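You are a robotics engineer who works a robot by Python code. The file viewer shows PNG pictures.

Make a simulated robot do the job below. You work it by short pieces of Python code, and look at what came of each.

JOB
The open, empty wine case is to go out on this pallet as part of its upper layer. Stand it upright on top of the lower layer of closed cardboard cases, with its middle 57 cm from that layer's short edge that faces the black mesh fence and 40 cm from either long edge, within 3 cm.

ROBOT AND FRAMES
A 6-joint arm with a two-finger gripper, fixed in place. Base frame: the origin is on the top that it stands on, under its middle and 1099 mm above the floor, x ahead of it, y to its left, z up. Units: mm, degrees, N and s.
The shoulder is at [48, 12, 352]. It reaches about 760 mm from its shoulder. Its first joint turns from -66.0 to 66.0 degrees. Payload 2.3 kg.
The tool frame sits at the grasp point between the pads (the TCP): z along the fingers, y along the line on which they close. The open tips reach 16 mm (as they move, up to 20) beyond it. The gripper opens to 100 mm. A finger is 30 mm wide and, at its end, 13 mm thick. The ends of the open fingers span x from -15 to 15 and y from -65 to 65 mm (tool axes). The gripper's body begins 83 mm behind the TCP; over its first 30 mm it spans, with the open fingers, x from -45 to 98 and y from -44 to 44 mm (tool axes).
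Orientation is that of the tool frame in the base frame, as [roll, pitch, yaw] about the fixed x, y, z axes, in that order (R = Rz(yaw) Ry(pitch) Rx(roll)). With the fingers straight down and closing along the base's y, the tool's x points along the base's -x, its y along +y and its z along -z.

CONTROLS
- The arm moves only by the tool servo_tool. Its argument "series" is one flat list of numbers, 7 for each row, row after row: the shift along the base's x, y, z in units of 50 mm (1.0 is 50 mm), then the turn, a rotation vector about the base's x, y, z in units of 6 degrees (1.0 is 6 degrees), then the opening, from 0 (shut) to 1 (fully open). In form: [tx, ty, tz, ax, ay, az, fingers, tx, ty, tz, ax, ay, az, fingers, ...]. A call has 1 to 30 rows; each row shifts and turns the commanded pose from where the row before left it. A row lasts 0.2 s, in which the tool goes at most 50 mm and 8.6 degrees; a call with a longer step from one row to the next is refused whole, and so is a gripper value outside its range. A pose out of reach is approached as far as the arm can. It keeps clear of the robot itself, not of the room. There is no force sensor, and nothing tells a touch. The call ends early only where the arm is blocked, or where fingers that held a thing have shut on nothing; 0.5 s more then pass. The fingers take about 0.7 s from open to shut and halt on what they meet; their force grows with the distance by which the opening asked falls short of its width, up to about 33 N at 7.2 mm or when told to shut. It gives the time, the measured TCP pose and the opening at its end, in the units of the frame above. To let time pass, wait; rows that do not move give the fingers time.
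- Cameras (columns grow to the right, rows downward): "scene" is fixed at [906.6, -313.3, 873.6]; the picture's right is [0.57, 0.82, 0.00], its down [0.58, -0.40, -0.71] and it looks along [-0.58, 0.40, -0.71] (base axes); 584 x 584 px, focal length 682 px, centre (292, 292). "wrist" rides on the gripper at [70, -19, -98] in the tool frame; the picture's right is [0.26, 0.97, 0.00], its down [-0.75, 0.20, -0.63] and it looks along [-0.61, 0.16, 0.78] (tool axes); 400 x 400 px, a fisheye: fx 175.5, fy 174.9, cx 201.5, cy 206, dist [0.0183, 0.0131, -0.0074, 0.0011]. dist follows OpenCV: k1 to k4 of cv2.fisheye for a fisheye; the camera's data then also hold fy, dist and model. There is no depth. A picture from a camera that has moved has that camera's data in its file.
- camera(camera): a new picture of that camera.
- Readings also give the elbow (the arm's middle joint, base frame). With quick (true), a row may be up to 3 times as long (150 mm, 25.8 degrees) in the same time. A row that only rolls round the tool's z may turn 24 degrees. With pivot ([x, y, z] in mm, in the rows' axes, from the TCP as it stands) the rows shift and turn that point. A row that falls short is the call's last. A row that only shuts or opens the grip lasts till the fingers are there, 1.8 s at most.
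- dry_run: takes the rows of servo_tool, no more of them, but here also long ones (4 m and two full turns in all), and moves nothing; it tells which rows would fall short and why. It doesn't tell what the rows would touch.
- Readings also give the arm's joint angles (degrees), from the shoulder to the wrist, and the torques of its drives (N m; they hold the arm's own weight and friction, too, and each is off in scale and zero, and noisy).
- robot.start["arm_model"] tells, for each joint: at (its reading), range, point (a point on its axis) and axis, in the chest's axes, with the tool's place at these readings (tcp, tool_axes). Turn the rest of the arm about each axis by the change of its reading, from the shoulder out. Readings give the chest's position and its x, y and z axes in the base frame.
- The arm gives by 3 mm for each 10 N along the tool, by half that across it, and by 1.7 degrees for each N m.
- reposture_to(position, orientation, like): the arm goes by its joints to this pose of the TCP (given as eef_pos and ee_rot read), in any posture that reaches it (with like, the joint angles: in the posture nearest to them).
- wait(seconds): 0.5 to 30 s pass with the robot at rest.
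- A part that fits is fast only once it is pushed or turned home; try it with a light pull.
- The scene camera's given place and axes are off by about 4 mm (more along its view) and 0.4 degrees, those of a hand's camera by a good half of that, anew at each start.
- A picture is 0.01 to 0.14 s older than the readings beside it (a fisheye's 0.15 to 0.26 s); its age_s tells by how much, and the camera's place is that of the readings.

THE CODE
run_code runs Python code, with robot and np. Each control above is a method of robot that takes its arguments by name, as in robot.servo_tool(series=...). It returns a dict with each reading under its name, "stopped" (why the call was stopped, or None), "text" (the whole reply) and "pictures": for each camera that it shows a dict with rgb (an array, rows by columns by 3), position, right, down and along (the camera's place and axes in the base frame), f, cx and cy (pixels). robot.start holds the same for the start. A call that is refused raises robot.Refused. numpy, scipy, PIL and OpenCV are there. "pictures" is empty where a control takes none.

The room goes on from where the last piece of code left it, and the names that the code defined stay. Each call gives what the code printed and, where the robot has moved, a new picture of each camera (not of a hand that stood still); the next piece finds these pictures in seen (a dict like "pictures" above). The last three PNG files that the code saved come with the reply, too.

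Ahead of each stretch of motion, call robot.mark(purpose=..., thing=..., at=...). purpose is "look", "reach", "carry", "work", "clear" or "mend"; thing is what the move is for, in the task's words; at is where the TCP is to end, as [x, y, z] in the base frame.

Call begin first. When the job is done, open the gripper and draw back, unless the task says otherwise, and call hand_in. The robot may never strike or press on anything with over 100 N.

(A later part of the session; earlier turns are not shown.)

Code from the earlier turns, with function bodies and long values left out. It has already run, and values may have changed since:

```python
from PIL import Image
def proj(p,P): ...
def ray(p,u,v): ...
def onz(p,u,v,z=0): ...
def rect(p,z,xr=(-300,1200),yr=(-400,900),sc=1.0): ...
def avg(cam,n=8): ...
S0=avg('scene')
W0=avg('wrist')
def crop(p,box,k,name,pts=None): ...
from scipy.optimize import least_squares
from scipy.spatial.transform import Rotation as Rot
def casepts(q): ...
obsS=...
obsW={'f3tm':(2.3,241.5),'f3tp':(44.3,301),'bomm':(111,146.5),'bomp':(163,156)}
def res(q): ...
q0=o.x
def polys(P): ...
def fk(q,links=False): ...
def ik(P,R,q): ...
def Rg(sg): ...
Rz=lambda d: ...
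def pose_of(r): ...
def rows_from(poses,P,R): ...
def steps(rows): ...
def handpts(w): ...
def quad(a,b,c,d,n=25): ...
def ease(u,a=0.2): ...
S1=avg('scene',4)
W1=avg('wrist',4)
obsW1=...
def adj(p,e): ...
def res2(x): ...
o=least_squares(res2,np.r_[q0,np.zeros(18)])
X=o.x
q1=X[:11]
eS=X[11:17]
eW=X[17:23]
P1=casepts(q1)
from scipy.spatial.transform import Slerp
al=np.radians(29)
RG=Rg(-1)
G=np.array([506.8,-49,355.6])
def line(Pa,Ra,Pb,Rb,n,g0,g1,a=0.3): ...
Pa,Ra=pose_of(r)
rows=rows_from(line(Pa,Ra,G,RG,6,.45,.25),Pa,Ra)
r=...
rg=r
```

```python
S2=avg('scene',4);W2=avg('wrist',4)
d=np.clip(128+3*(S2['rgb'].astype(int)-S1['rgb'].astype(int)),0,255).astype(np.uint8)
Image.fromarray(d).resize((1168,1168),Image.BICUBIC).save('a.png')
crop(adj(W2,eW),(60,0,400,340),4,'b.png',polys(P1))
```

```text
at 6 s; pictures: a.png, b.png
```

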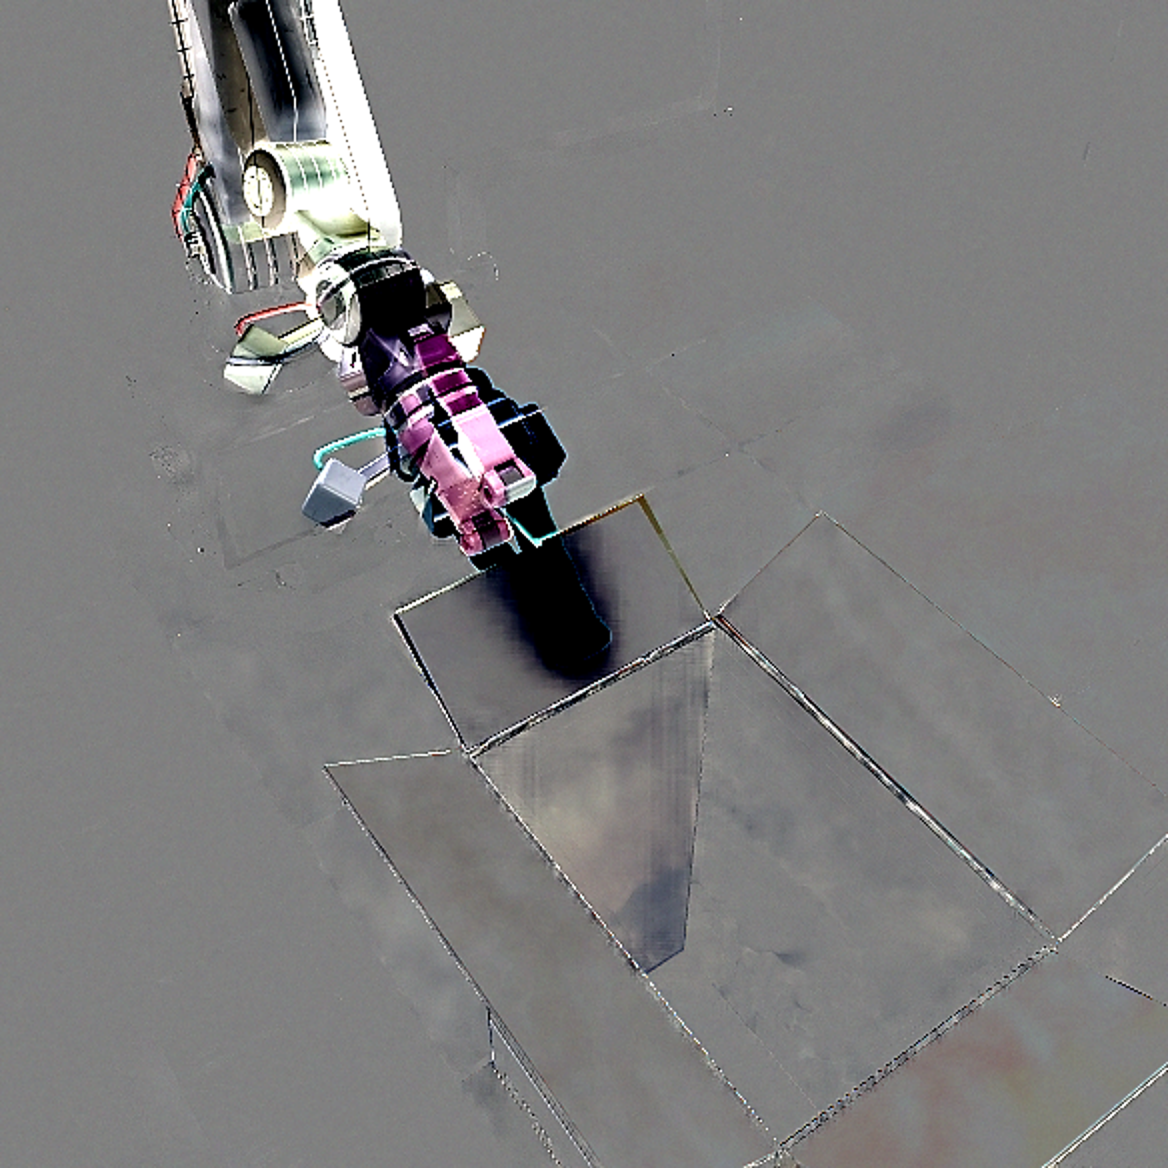

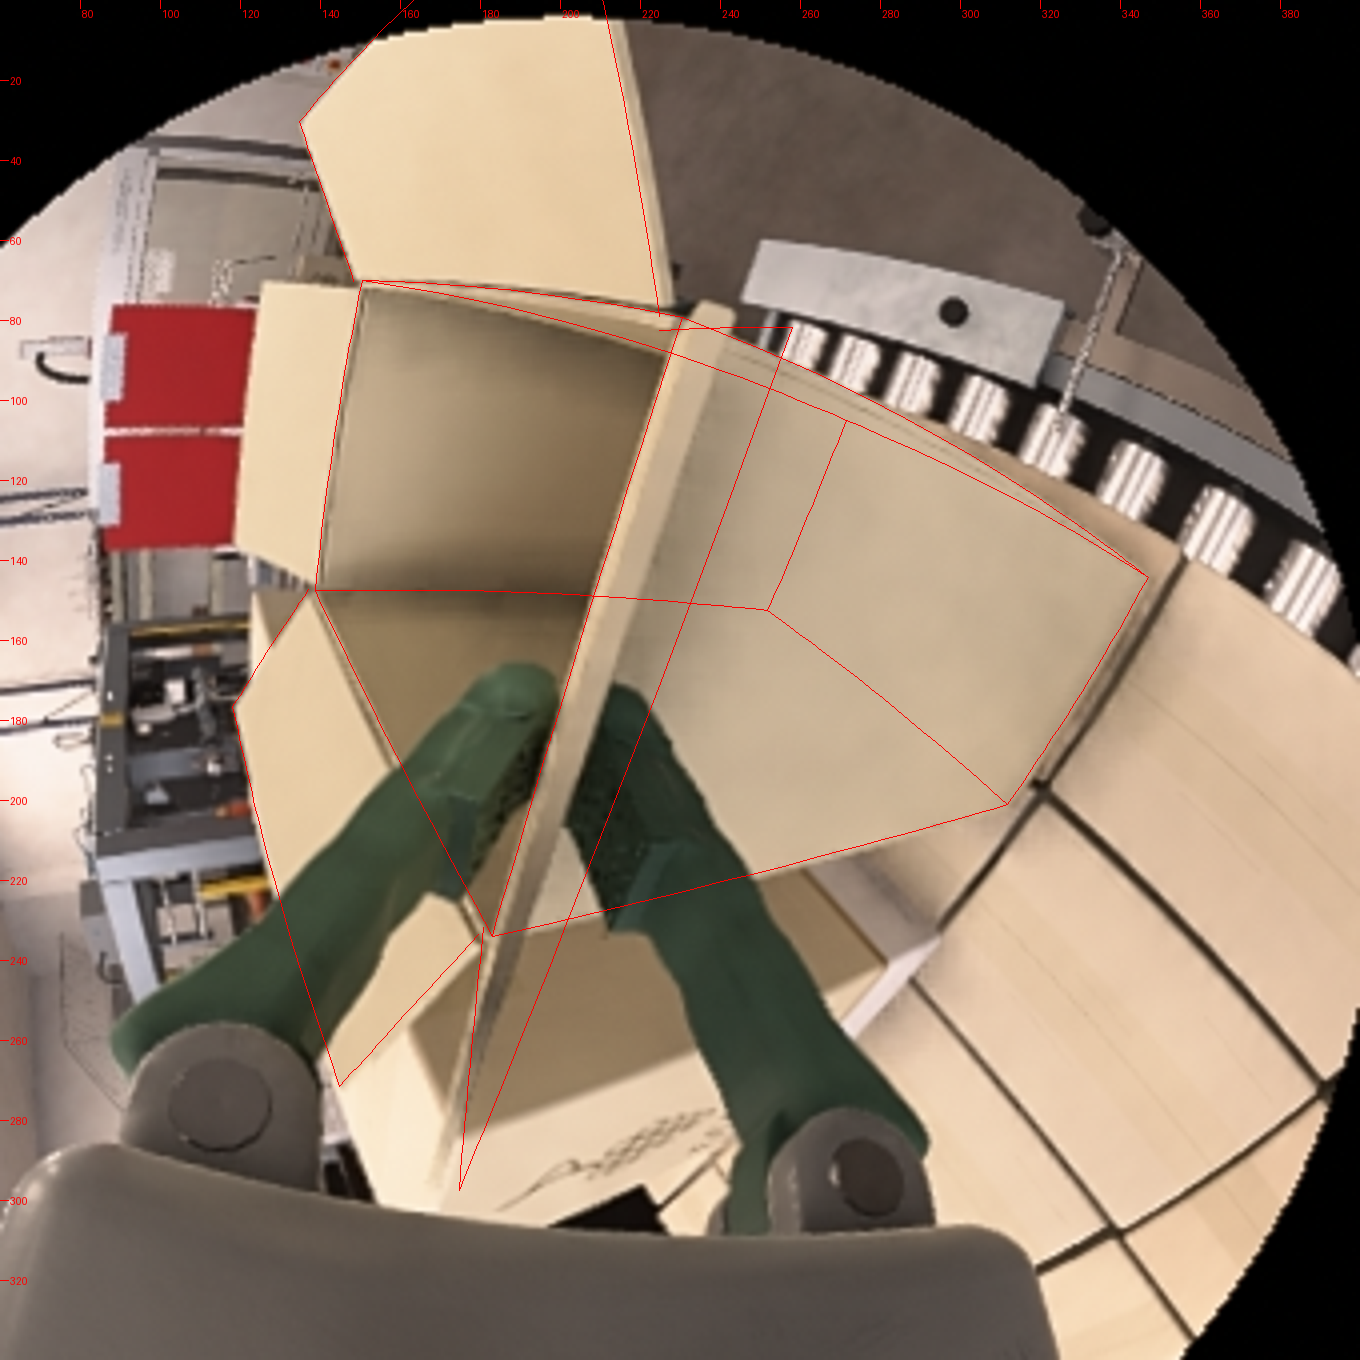

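```python
Pa,Ra=pose_of(rg);tip0=Pa+17*Ra[:,2]
Ry=lambda d:Rot.from_euler('y',d,degrees=True).as_matrix()
poses=[]
for dz,dp in[(0.5,3),(2,7),(6,11),(14,13),(24,13),(32,13),(35,13)]:
    R=Ry(-dp)@Ra;poses.append((tip0+[0,0,dz]-17*R[:,2],R,0))
rows=rows_from(poses,Pa,Ra)
d=robot.dry_run(series=rows)['text'];print(d)
robot.mark(purpose='carry',thing='open, empty wine case',at=[365,107,351])
if 'every row' in d:
    r=robot.servo_tool(series=rows);print(r['text'],r['stopped'])
```

```text
every row is in reach
time: 8.1
eef_pos: [504.8, -49.3, 386.4]
ee_rot: [-105.9, 0.0, -90.0]
width: 3.2
joint angles: [9.2, 14.2, 0.0, 132.4, -13.3, -41.3, -82.4]
joint torques: [-0.53, -6.9, -1.06, -5.11, 0.23, -2.22, 0.0]
elbow: [146.8, -23.6, 634.5]
joints allow a turn about the tool's z of: [250.0, -90.0]
chest position: [-0.9, -1.1, 352.0]
chest axes: [[1.0, 0.0, 0.0], [0.0, 1.0, 0.0], [0.0, 0.0, 1.0]] None
at 8 s; pictures: scene, wrist
```

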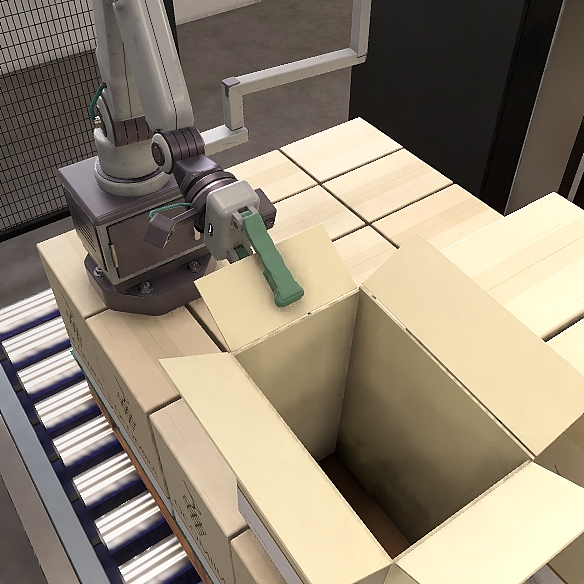

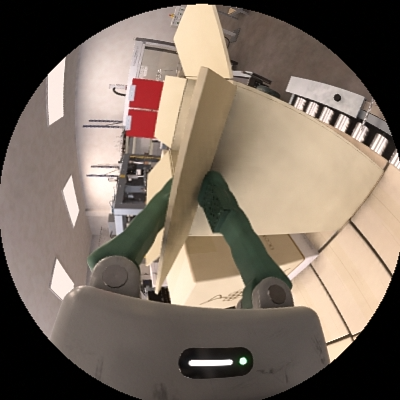

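```python
S3=avg('scene',4);W3=avg('wrist',4)
PL=casepts(np.r_[0,0,0,q1[3:]])
def place(x):
    R=Rot.from_euler('xyz',x[3:6],degrees=True).as_matrix();return {k:R@v+x[:3] for k,v in PL.items()}
def fitpose(sets,x0):
    def f(x):
        P=place(x);return np.concatenate([proj(c,P[k])-v for c,ob in sets for k,v in ob.items()])
    o=least_squares(f,x0);return o.x,o.fun
ob={'rimp':(360,290.5),'rimm':(234,355.5),'ripp':(530,460),'ripm':(393,560),'bimp':(335,453),'f2tm':(416.5,232.5),'f3tm':(158.5,359)}
x3,f=fitpose([(adj(S3,eS),ob)],[640,-49,20,0,3,0]);print(x3.round(1),f.round(1))
P3=place(x3);print({k:P3[k].round(1) for k in P3 if k[:2]=='bo'})
crop(adj(S3,eS),(140,180,584,584),3,'a.png',polys(P3));crop(adj(W3,eW),(60,0,400,340),4,'b.png',polys(P3))
```

```text
[633.6 -50.9  29.6  -0.3   3.2  -0.1] [ 0.3  0.1 -0.4 -0.2 -0.1 -0.8 -0.3 -0.2 -0.5  0.2  1.3  0.1 -0.2  0.9]
{'bomm': array([ 514.8, -130.4,   36.6]), 'bomp': array([514.9,  28.8,  35.8]), 'bopm': array([ 752.2, -130.6,   23.3]), 'bopp': array([752.3,  28.6,  22.6])}
at 8 s; pictures: a.png, b.png
```

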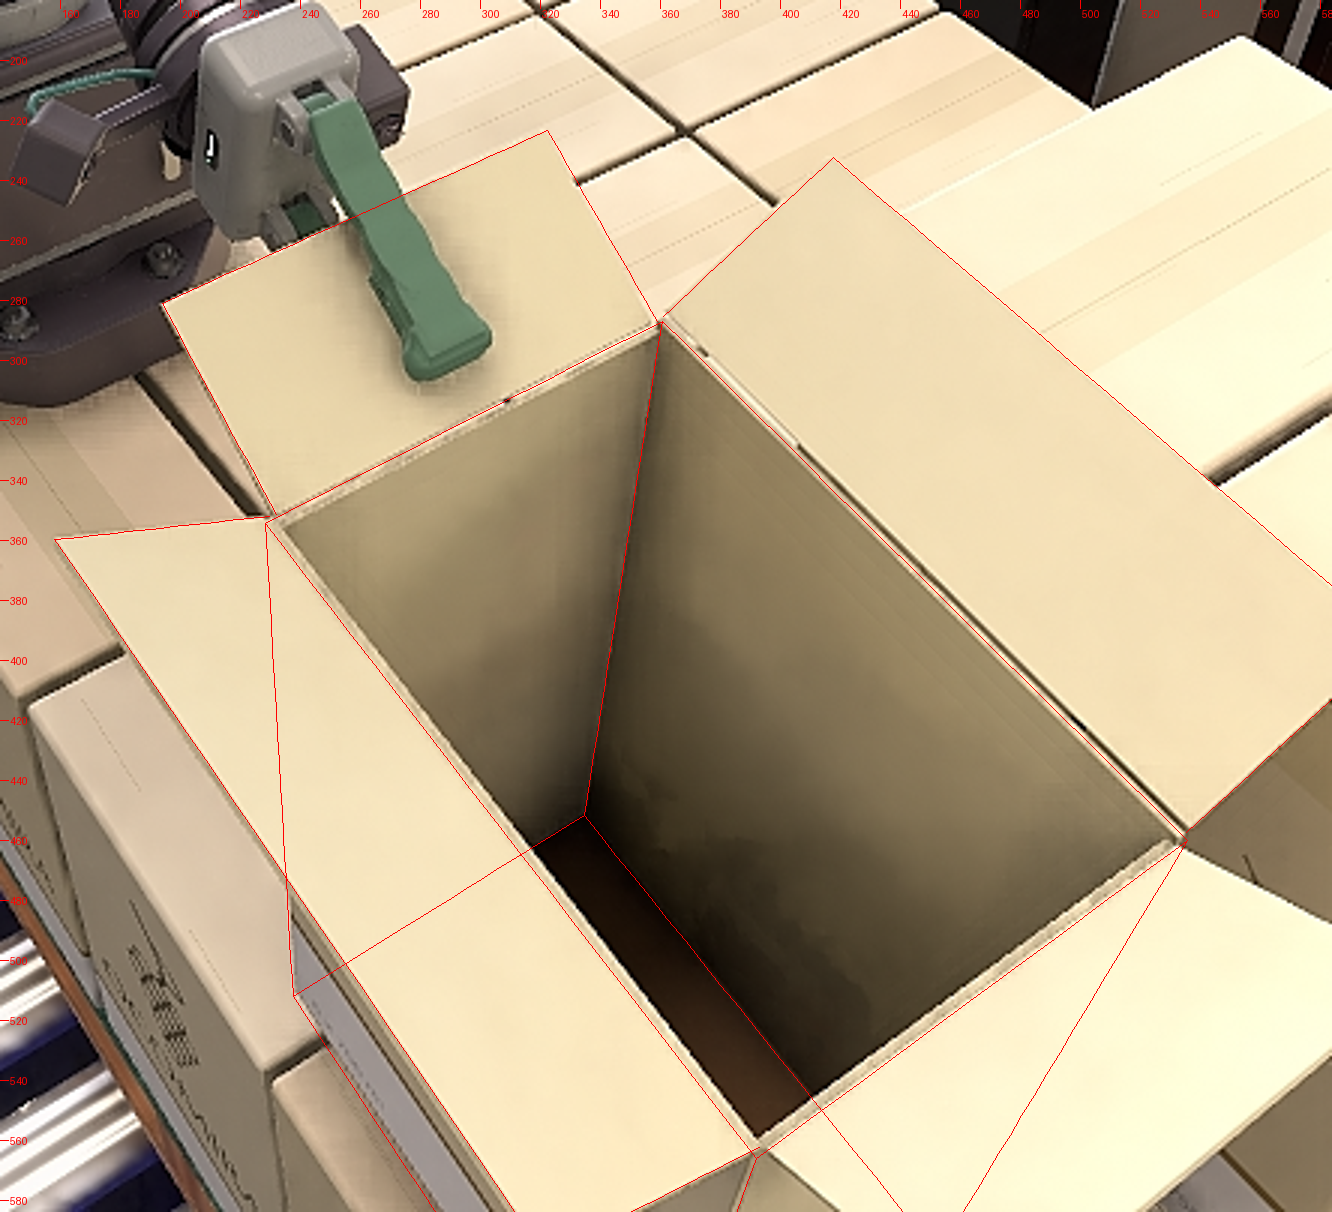

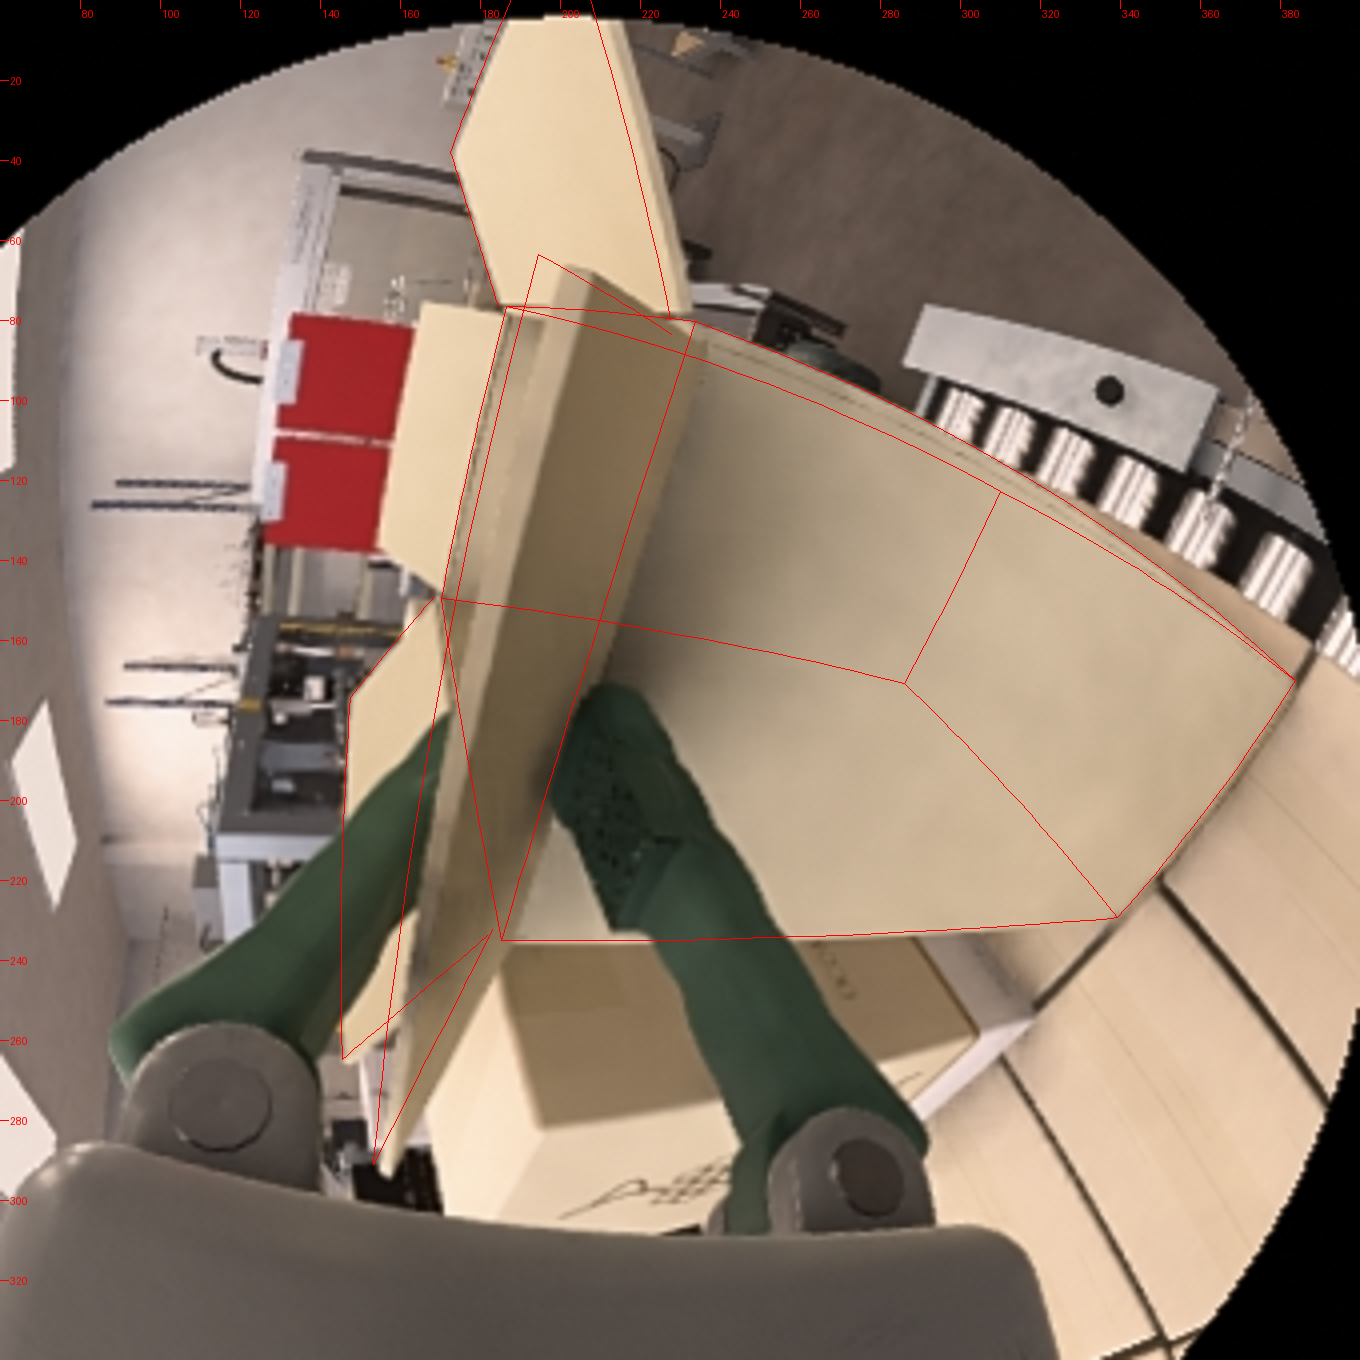

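```python
from scipy.special import comb
P3t,R3t=pose_of(r);Rc3=Rot.from_euler('xyz',x3[3:],degrees=True).as_matrix()
relP=Rc3.T@(P3t-x3[:3]);relR=Rc3.T@R3t
GOAL=np.array([365,252.])
edge=np.concatenate([np.linspace(PL[a],PL[b],30) for a,b in[('bomm','bomp'),('bomp','bopp'),('bopp','bopm'),('bopm','bomm'),('romm','romp'),('romp','ropp'),('ropp','ropm'),('ropm','romm')]])
def state(c,u):
    k=max(0,1-u*4);Rc=Rz(c[3])@Rot.from_euler('xyz',[x3[3]*k,x3[4]*k,0],degrees=True).as_matrix()
    e=edge@Rc.T+c[:3]
    clr=np.hypot(np.maximum(513-e[:,0],0),np.maximum(126-e[:,1],0)).min()
    return Rc@relP+c[:3],Rc@relR,clr,np.hypot(e[:,0],e[:,1]).min()
c0=np.r_[x3[:3],x3[5]];c1=np.r_[GOAL,18,90]
def bez(x,u):
    C=np.vstack([c0,x.reshape(-1,4),c1]);n=len(C)-1
    return sum(comb(n,i)*u**i*(1-u)**(n-i)*C[i] for i in range(n+1))
us=np.linspace(0,1,31)
def cost(x):
    o=[];cs=np.array([bez(x,u) for u in us]);Ws=[]
    for c,u in zip(cs,us):
        p,R,clr,rr=state(c,u);w=p-213*R[:,2];Ws.append(w)
        dist=np.hypot(np.hypot(w[0],w[1])-50,w[2]-352);j1=-np.degrees(np.arctan2(w[1],w[0]))
        o+=[3*max(0,45-clr),3*max(0,229-dist),10*max(0,j1-58),max(0,230-rr),2*max(0,min(45,29+150*u,18+200*(1-u))-c[2])]
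    sc=cs*[1,1,1,3]
    return np.r_[o,np.diff(sc,axis=0).ravel(),0.7*np.diff(Ws,axis=0).ravel(),3*np.diff(sc,2,axis=0).ravel()]
o=least_squares(cost,np.array([[520,-60,60,15],[380,-50,70,35],[350,90,70,50],[360,200,50,78.]]).ravel());xb=o.x
N=30;poses=[];q=np.array(r['joint angles'])
for i in range(1,N+1):
    u=min(1,float(ease(i/N,0.2)));c=bez(xb,u);p,R,clr,rr=state(c,u);q,e=ik(p,R,q);poses.append((p,R,0))
    print(i,c.round(),p.round(),q.round(),round(clr),round(rr))
rows=rows_from(poses,P3t,R3t);print(steps(rows));print(robot.dry_run(series=rows)['text'])
```

```text
1 [632. -51.  30.   0.] [503. -50. 387.] [ 10.  14.   0. 133. -15. -42. -82.] 95 513
2 [627. -52.  32.   1.] [498. -53. 388.] [ 11.  13.   0. 134. -18. -42. -80.] 93 507
3 [620. -53.  34.   3.] [489. -59. 390.] [ 14.  12.   0. 135. -24. -43. -76.] 90 497
4 [609. -54.  38.   6.] [476. -67. 393.] [ 18.  11.   0. 136. -33. -46. -72.] 86 483
5 [595. -57.  41.   9.] [461. -77. 395.] [ 23.  10.   0. 137. -43. -49. -67.] 82 465
6 [577. -59.  44.  13.] [441. -91. 397.] [ 30.   9.   0. 138. -55. -54. -63.] 77 443
7 [556. -61.  47.  18.] [ 421. -105.  399.] [ 37.  10.   0. 137. -67. -60. -59.] 72 419
8 [535. -62.  49.  23.] [ 401. -118.  399.] [ 43.  11.   0. 136. -77. -66. -57.] 67 396
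9 [513. -61.  50.  28.] [ 381. -130.  400.] [ 49.  13.   0. 133. -86. -72. -55.] 61 373
10 [490. -58.  52.  33.] [ 365. -138.  401.] [ 53.  15.   0. 130. -94. -77. -54.] 53 352
11 [468. -53.  52.  38.] [ 350. -143.  401.] [  55.   17.    0.  127. -100.  -82.  -53.] 43 331
12 [446. -45.  53.  43.] [ 337. -145.  402.] [  57.   19.    0.  124. -105.  -86.  -52.] 46 312
13 [425. -35.  53.  47.] [ 325. -144.  402.] [  58.   20.    0.  121. -110.  -90.  -53.] 59 294
14 [405. -22.  54.  52.] [ 314. -140.  403.] [  58.   21.    0.  119. -114.  -93.  -53.] 65 278
15 [387.  -8.  54.  57.] [ 306. -132.  403.] [  58.   22.    0.  118. -117.  -96.  -54.] 62 263
16 [371.   9.  54.  61.] [ 300. -122.  403.] [  57.   22.    0.  118. -120.  -97.  -54.] 52 251
17 [358.  27.  54.  65.] [ 296. -108.  403.] [  55.   22.    0.  118. -121.  -99.  -55.] 41 241
18 [348.  47.  54.  69.] [295. -92. 403.] [  52.   22.    0.  118. -122.  -99.  -56.] 48 234
19 [341.  68.  53.  72.] [296. -74. 402.] [  49.   21.    0.  119. -123.  -99.  -56.] 61 230
20 [336.  90.  52.  76.] [300. -54. 401.] [  46.   21.    0.  120. -123.  -99.  -57.] 70 230
21 [335. 113.  51.  78.] [305. -33. 400.] [  42.   21.    0.  120. -122.  -98.  -57.] 75 234
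22 [337. 136.  48.  81.] [313. -11. 398.] [  38.   21.    0.  121. -120.  -96.  -56.] 78 241
23 [342. 159.  45.  83.] [323.  12. 394.] [  33.   22.    0.  121. -118.  -95.  -56.] 77 253
24 [348. 183.  41.  84.] [333.  35. 390.] [  29.   23.    0.  120. -116.  -93.  -56.] 75 267
25 [354. 204.  35.  86.] [344.  56. 385.] [  24.   25.    0.  119. -114.  -92.  -56.] 72 281
26 [359. 221.  30.  87.] [352.  73. 379.] [  21.   26.    0.  118. -113.  -90.  -56.] 69 294
27 [362. 235.  25.  88.] [358.  86. 374.] [  19.   27.    0.  117. -111.  -90.  -56.] 68 303
28 [364. 244.  21.  89.] [362.  96. 370.] [  17.   29.    0.  116. -111.  -89.  -56.] 68 310
29 [365. 250.  19.  90.] [365. 102. 368.] [  16.   29.    0.  116. -110.  -89.  -56.] 68 314
30 [365. 252.  18.  90.] [365. 104. 367.] [  16.   29.    0.  115. -110.  -88.  -56.] 68 315
(array([ 2.,  6., 11., 15., 19., 23., 25., 24., 23., 18., 16., 14., 12., 11., 11., 12., 14., 16., 18., 20., 22., 24., 25., 26., 24., 20., 15., 11.,  7.,  2.]), array([0.4, 1.1, 1.9, 2.6, 3.4, 4.2, 4.7, 4.8, 4.9, 4.9, 5. , 5. , 4.9, 4.8, 4.6, 4.4, 4.1, 3.8, 3.4, 3.1, 2.7, 2.4, 2.1, 1.9, 1.6, 1.3, 1.1, 0.8, 0.5, 0.2]))
every row is in reach
at 8 s; pictures: scene, wrist
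```

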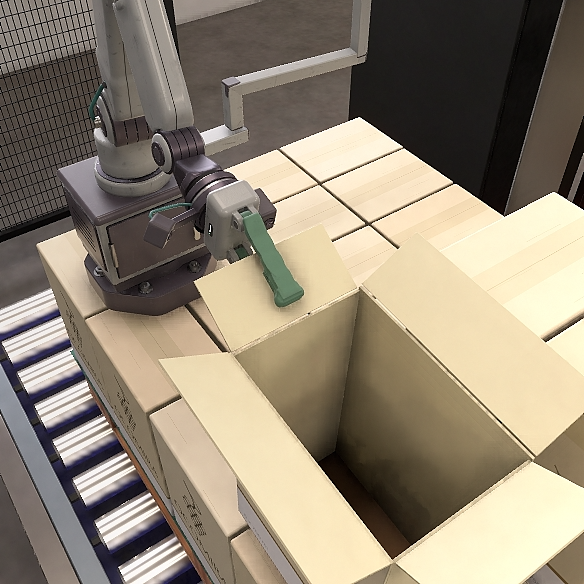

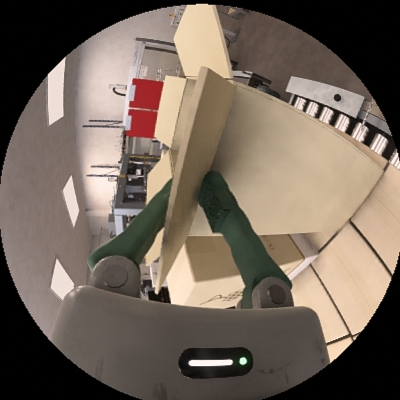

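```python
robot.mark(purpose='carry',thing='open, empty wine case',at=[365,104,349])
r=robot.servo_tool(series=rows);print(r['text'],r['stopped'])
```

```text
time: 12.3
eef_pos: [295.7, -68.5, 403.0]
ee_rot: [-102.4, 0.1, -17.0]
width: 0.0
joint angles: [48.5, 21.2, 0.0, 119.1, -122.6, -99.3, -56.4]
joint torques: [-0.05, -4.72, -1.02, -2.35, 0.46, -0.9, -0.01]
elbow: [119.7, -136.0, 621.1]
joints allow a turn about the tool's z of: [220.0, -110.0]
chest position: [-0.9, -1.1, 352.0]
chest axes: [[1.0, 0.0, 0.0], [0.0, 1.0, 0.0], [0.0, 0.0, 1.0]]
stopped in row 20: the held thing left the tool; the commanded pose is now the measured one stopped in row 20: the held thing left the tool; the commanded pose is now the measured one
at 12 s; pictures: scene, wrist
```

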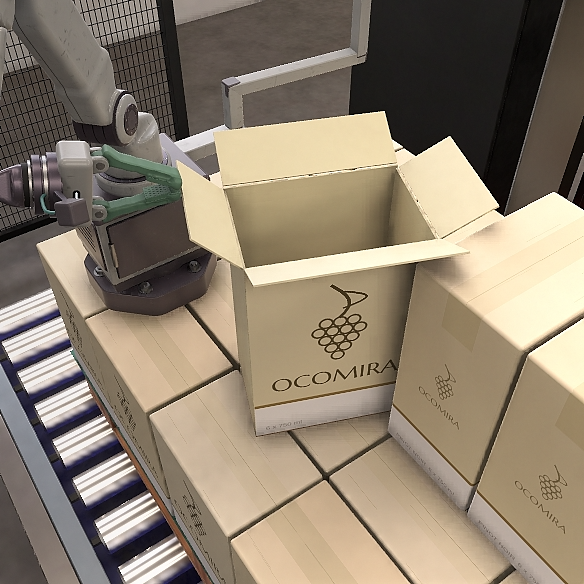

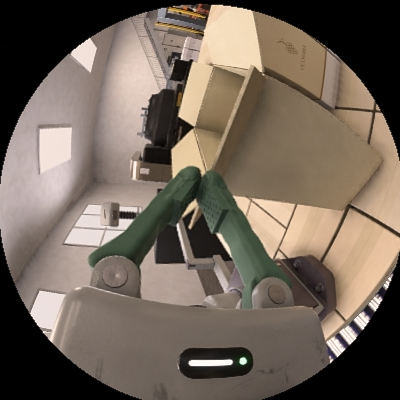

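```python
r4=r;S4=avg('scene',4);W4=avg('wrist',4)
print(np.abs(S4['rgb'].astype(int)-seen['scene']['rgb']).mean())
crop(S4,(160,90,520,450),4,'a.png');crop(W4,(140,0,400,260),5,'b.png')
d=np.clip(128+3*(S4['rgb'].astype(int)-S1['rgb'].astype(int)),0,255).astype(np.uint8)
Image.fromarray(d).resize((1168,1168),Image.BICUBIC).save('c.png')
```

```text
0.6456046318884093
at 12 s; pictures: a.png, b.png, c.png
```

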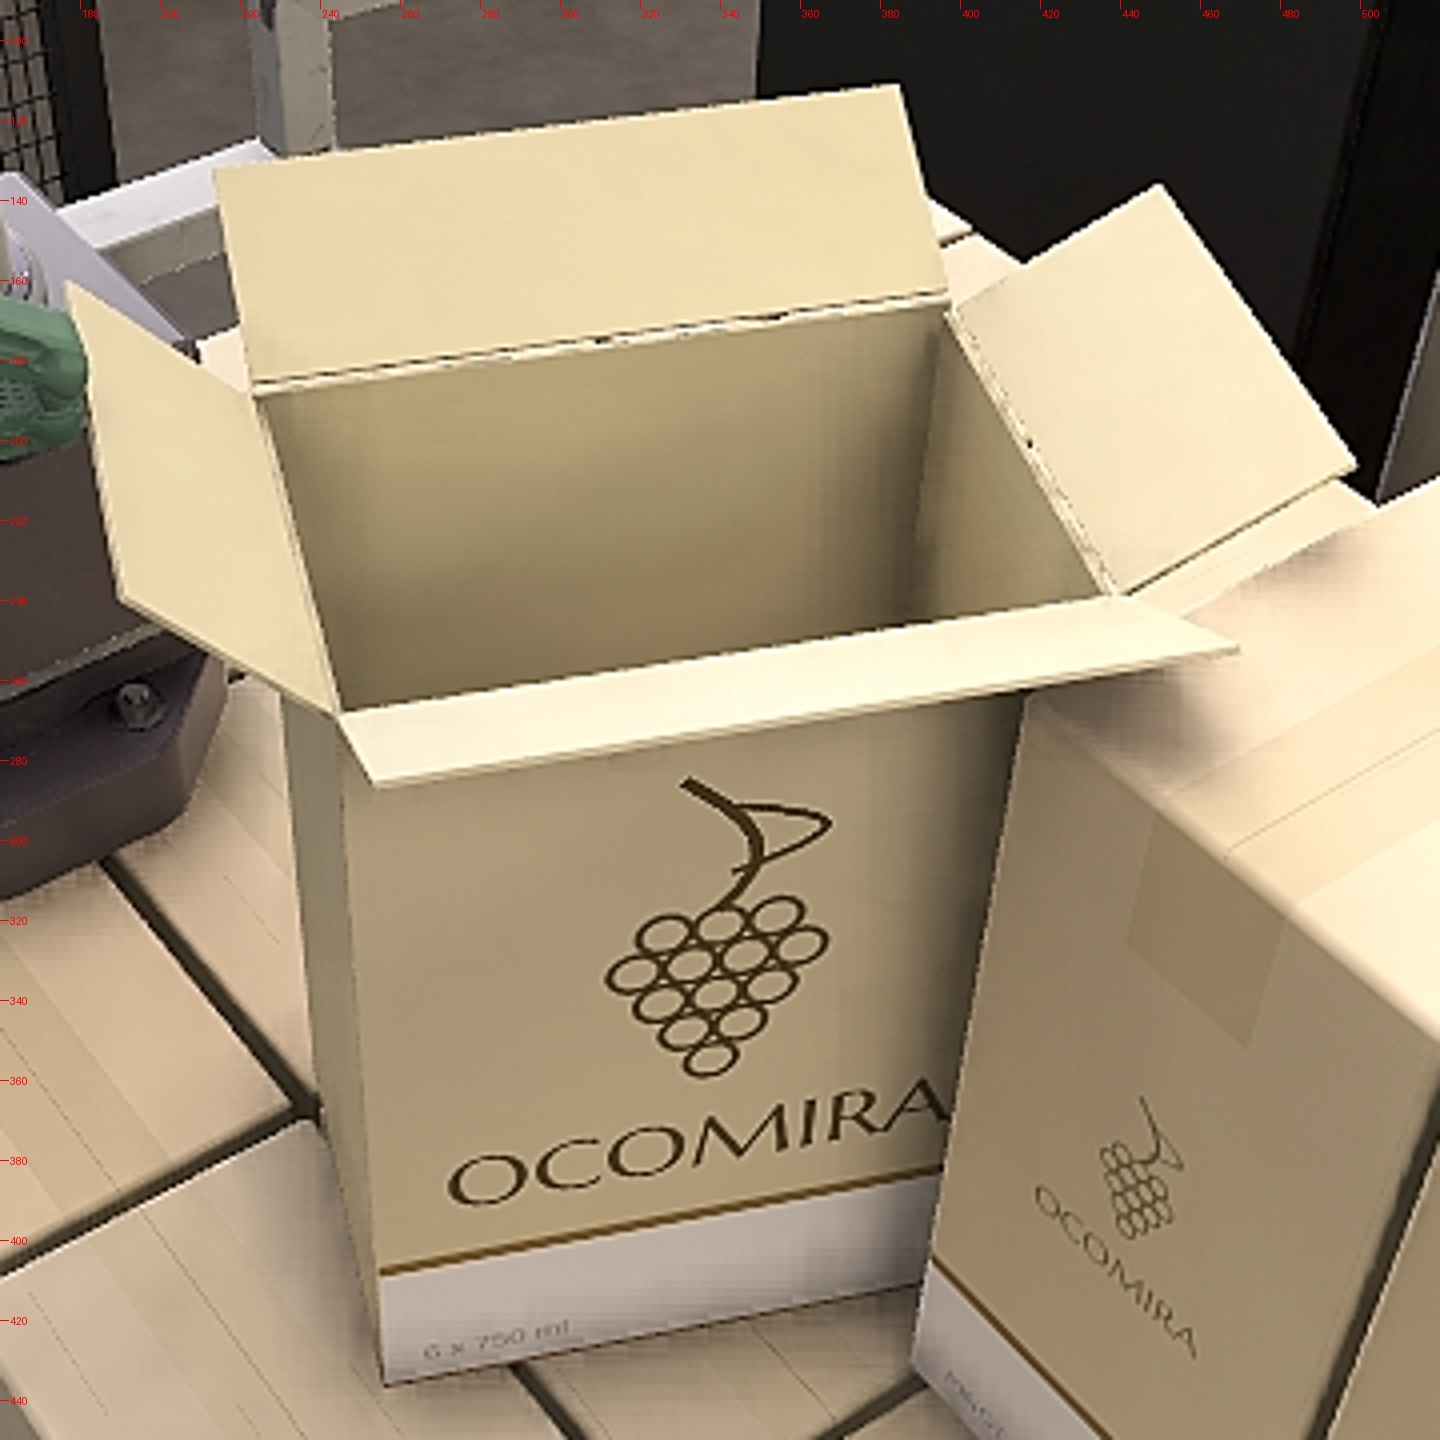

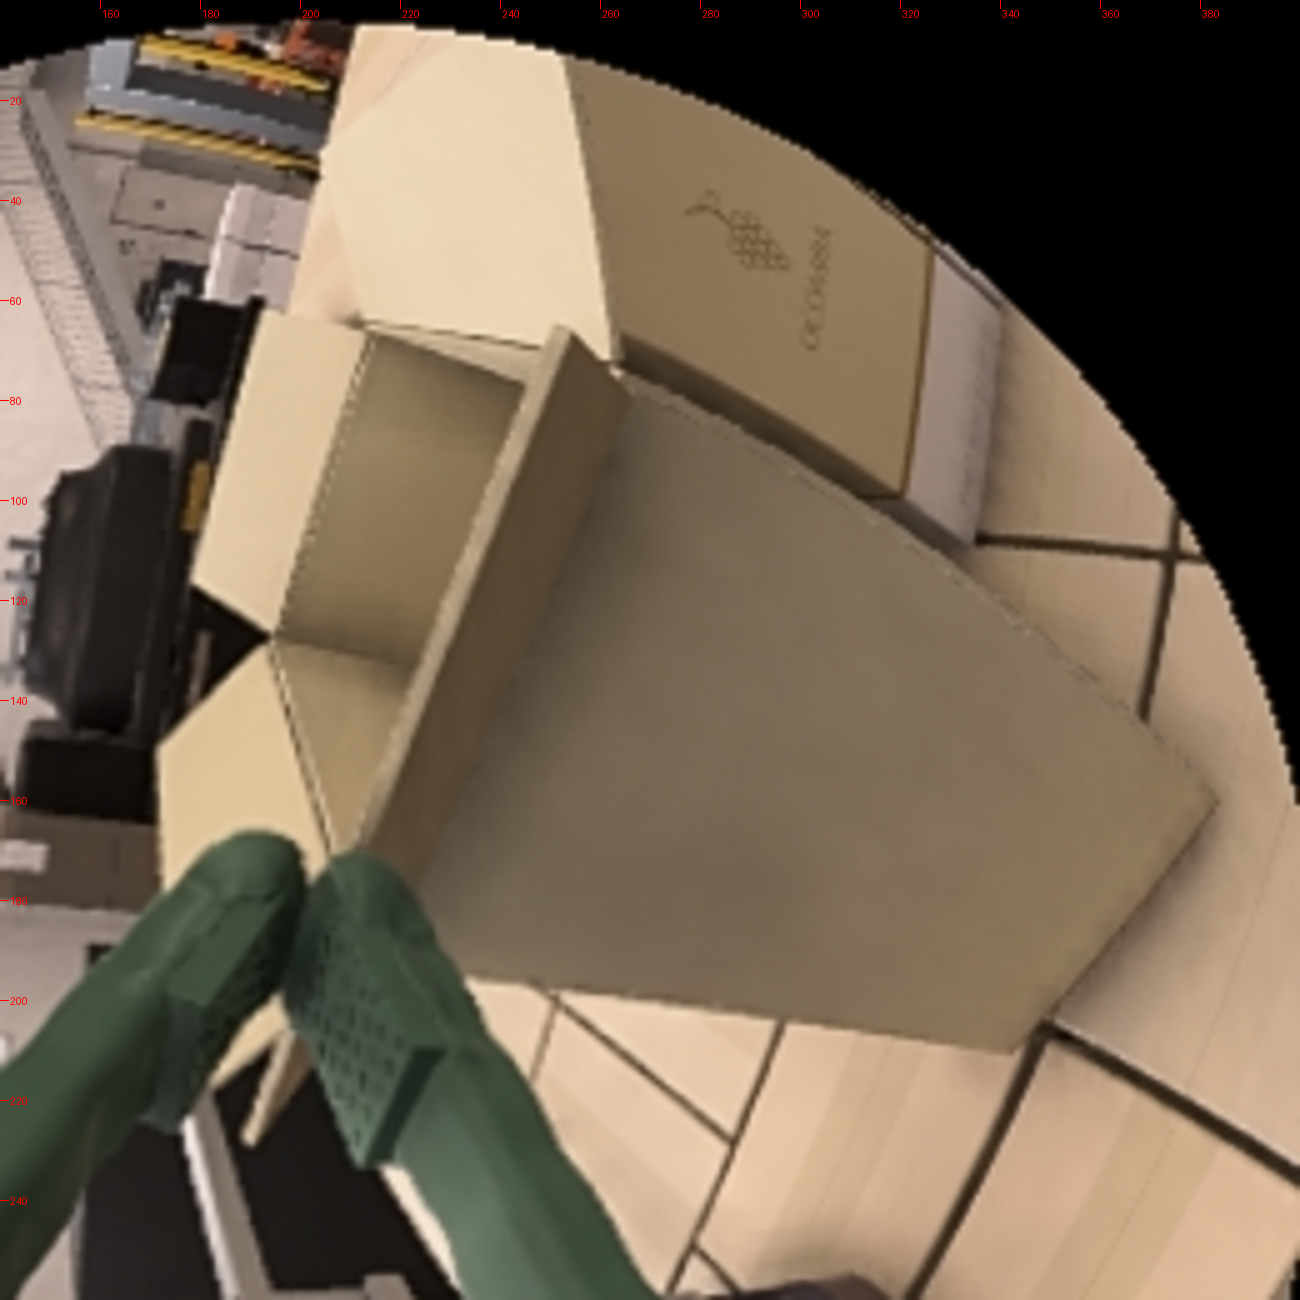

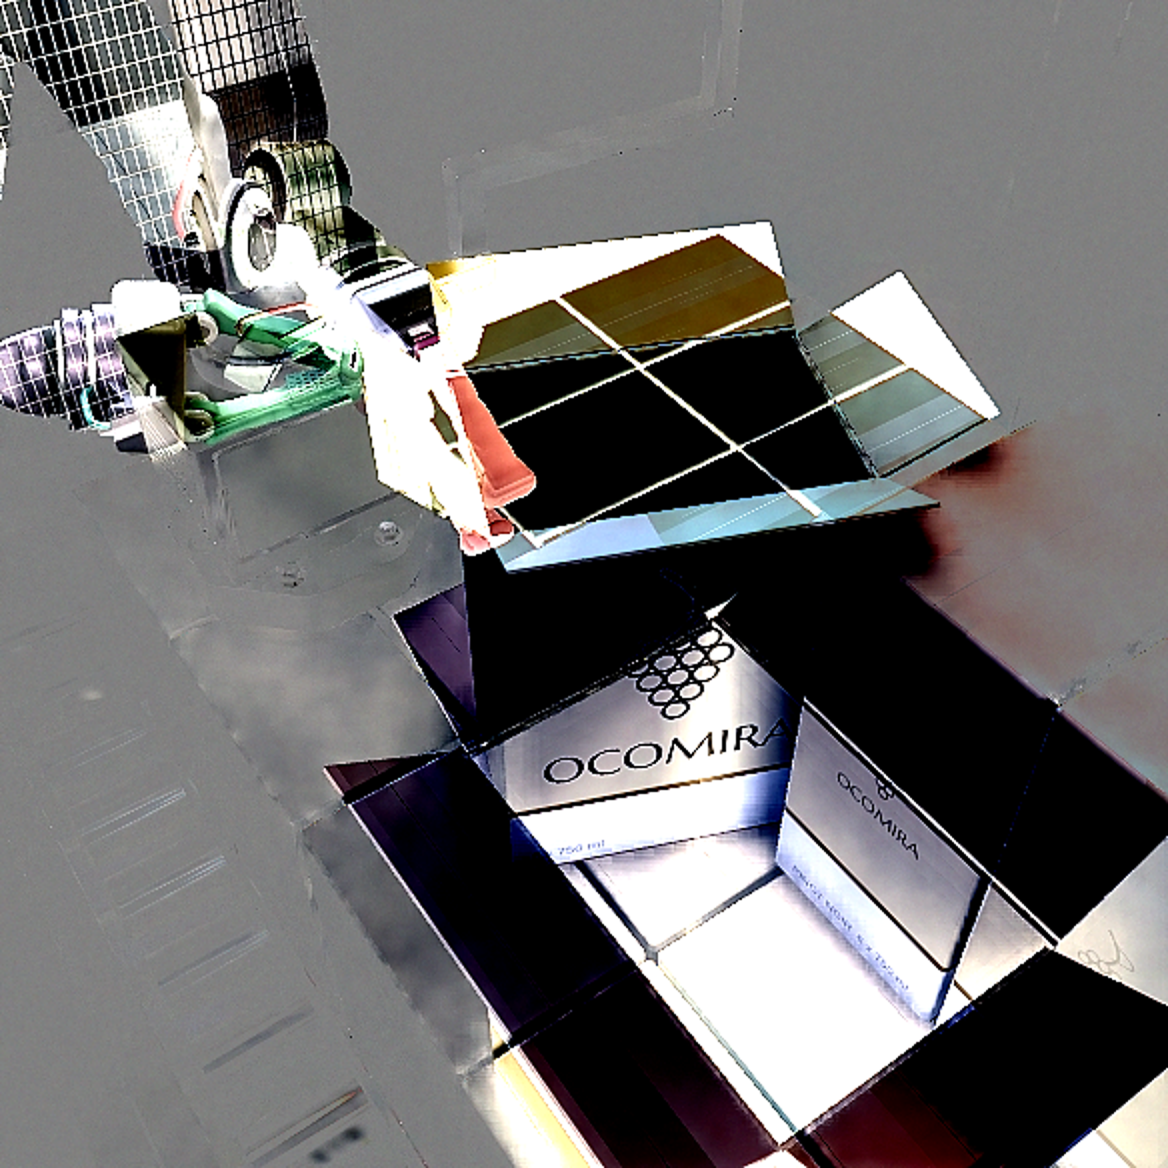

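```python
cS=lambda X,Y:(160+X/4,90+Y/4);cW=lambda X,Y:(140+X/5,Y/5)
oS={'rimp':cS(267,396),'ripp':cS(942,307),'rimm':cS(346,712),'ripm':cS(1103,594),'bomm':cS(384,1386),'f2tm':cS(212,169),'f2tp':cS(899,84),'f3tm':cS(375,782),'f3tp':cS(1240,648),'f1tm':cS(121,596),'f1tp':cS(66,280)}
oW={'bomm':cW(1218,800),'bomp':cW(1013,1053),'f1tm':cW(556,323),'f1tp':cW(241,1141),'f2tp':cW(158,750),'f2rp':cW(268,643),'f3rm':cW(612,358)}
def model(x):
    qq=q1.copy();qq[:3]=x[:3];qq[6]=x[3];return casepts(qq)
def fit2(sets,x0):
    o=least_squares(lambda x:np.concatenate([proj(c,model(x)[k])-v for c,ob in sets for k,v in ob.items()]),x0);return o.x,o.fun
for sets in([(adj(S4,eS),oS)],[(adj(W4,eW),oW)],[(adj(S4,eS),oS),(adj(W4,eW),oW)]):
    x4,f=fit2(sets,[390,90,66,29]);print(x4.round(1),f.round(1))
print(fitpose(sets,[390,90,0,0,0,66])[0].round(1))
P4=model(x4);print({k:P4[k].round(1) for k in P4 if k[:2] in('bo','f1')})
Pt,Rt=pose_of(r4)
print('tcp in case frame',Rz(-x4[2])@(Pt-[x4[0],x4[1],0]))
print('closed corner',onz(adj(S4,eS),*cS(915,1368)),onz(adj(W4,eW),*cW(975,548)))
crop(adj(S4,eS),(160,90,520,450),3,'a.png',polys(P4));crop(adj(W4,eW),(140,0,400,260),4,'b.png',polys(P4))
crop(S4,(20,120,220,240),7,'c.png')
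```

```text
[381.9 102.5  67.9  43.3] [-0.6  0.9  0.5  0.3 -0.2  0.3  1.5  0.6 -0.2  0.5  0.7 -0.6 -0.6  0.   0.2 -0.5 -0.2 -0.9 -0.3 -0.4 -0.8 -0.6]
[383.6 109.3  68.6  40.5] [-3.1 -2.3 -1.9 -2.6  0.1 -0.8  1.9 -2.3 -0.4  1.3 -1.   0.5  6.4  5.6]
[382.4 103.2  68.   42.8] [-0.   1.1  1.   0.2  0.8  0.5  2.3  0.5  0.5  0.6  1.2 -0.4 -0.2 -0.   1.4 -0.4  0.8 -1.1  0.4  0.2 -0.5  0.  -1.  -0.3 -0.7 -1.  -0.1 -0.7  0.1  0.6 -0.2
  1.3 -0.4  0.4 10.   6.7]
[381.7  90.4   5.9  -0.4   2.5  68.1]
{'bomm': array([411.7, -36.9,   0. ]), 'bomp': array([264.1,  22.7,   0. ]), 'bopm': array([500.8, 183.6,   0. ]), 'bopp': array([353.2, 243.2,   0. ]), 'f1rm': array([408.8, -34.6, 342.7]), 'f1tm': array([387.7, -86.8, 394.7]), 'f1rp': array([267.7,  22.4, 342.7]), 'f1tp': array([246.6, -29.8, 394.7])}
tcp in case frame [-191.65828356   16.10347099  403.        ]
closed corner [517.12856685 130.52444087   0.        ] [516.83126077 129.47550252   0.        ]
at 12 s; pictures: a.png, b.png, c.png
```

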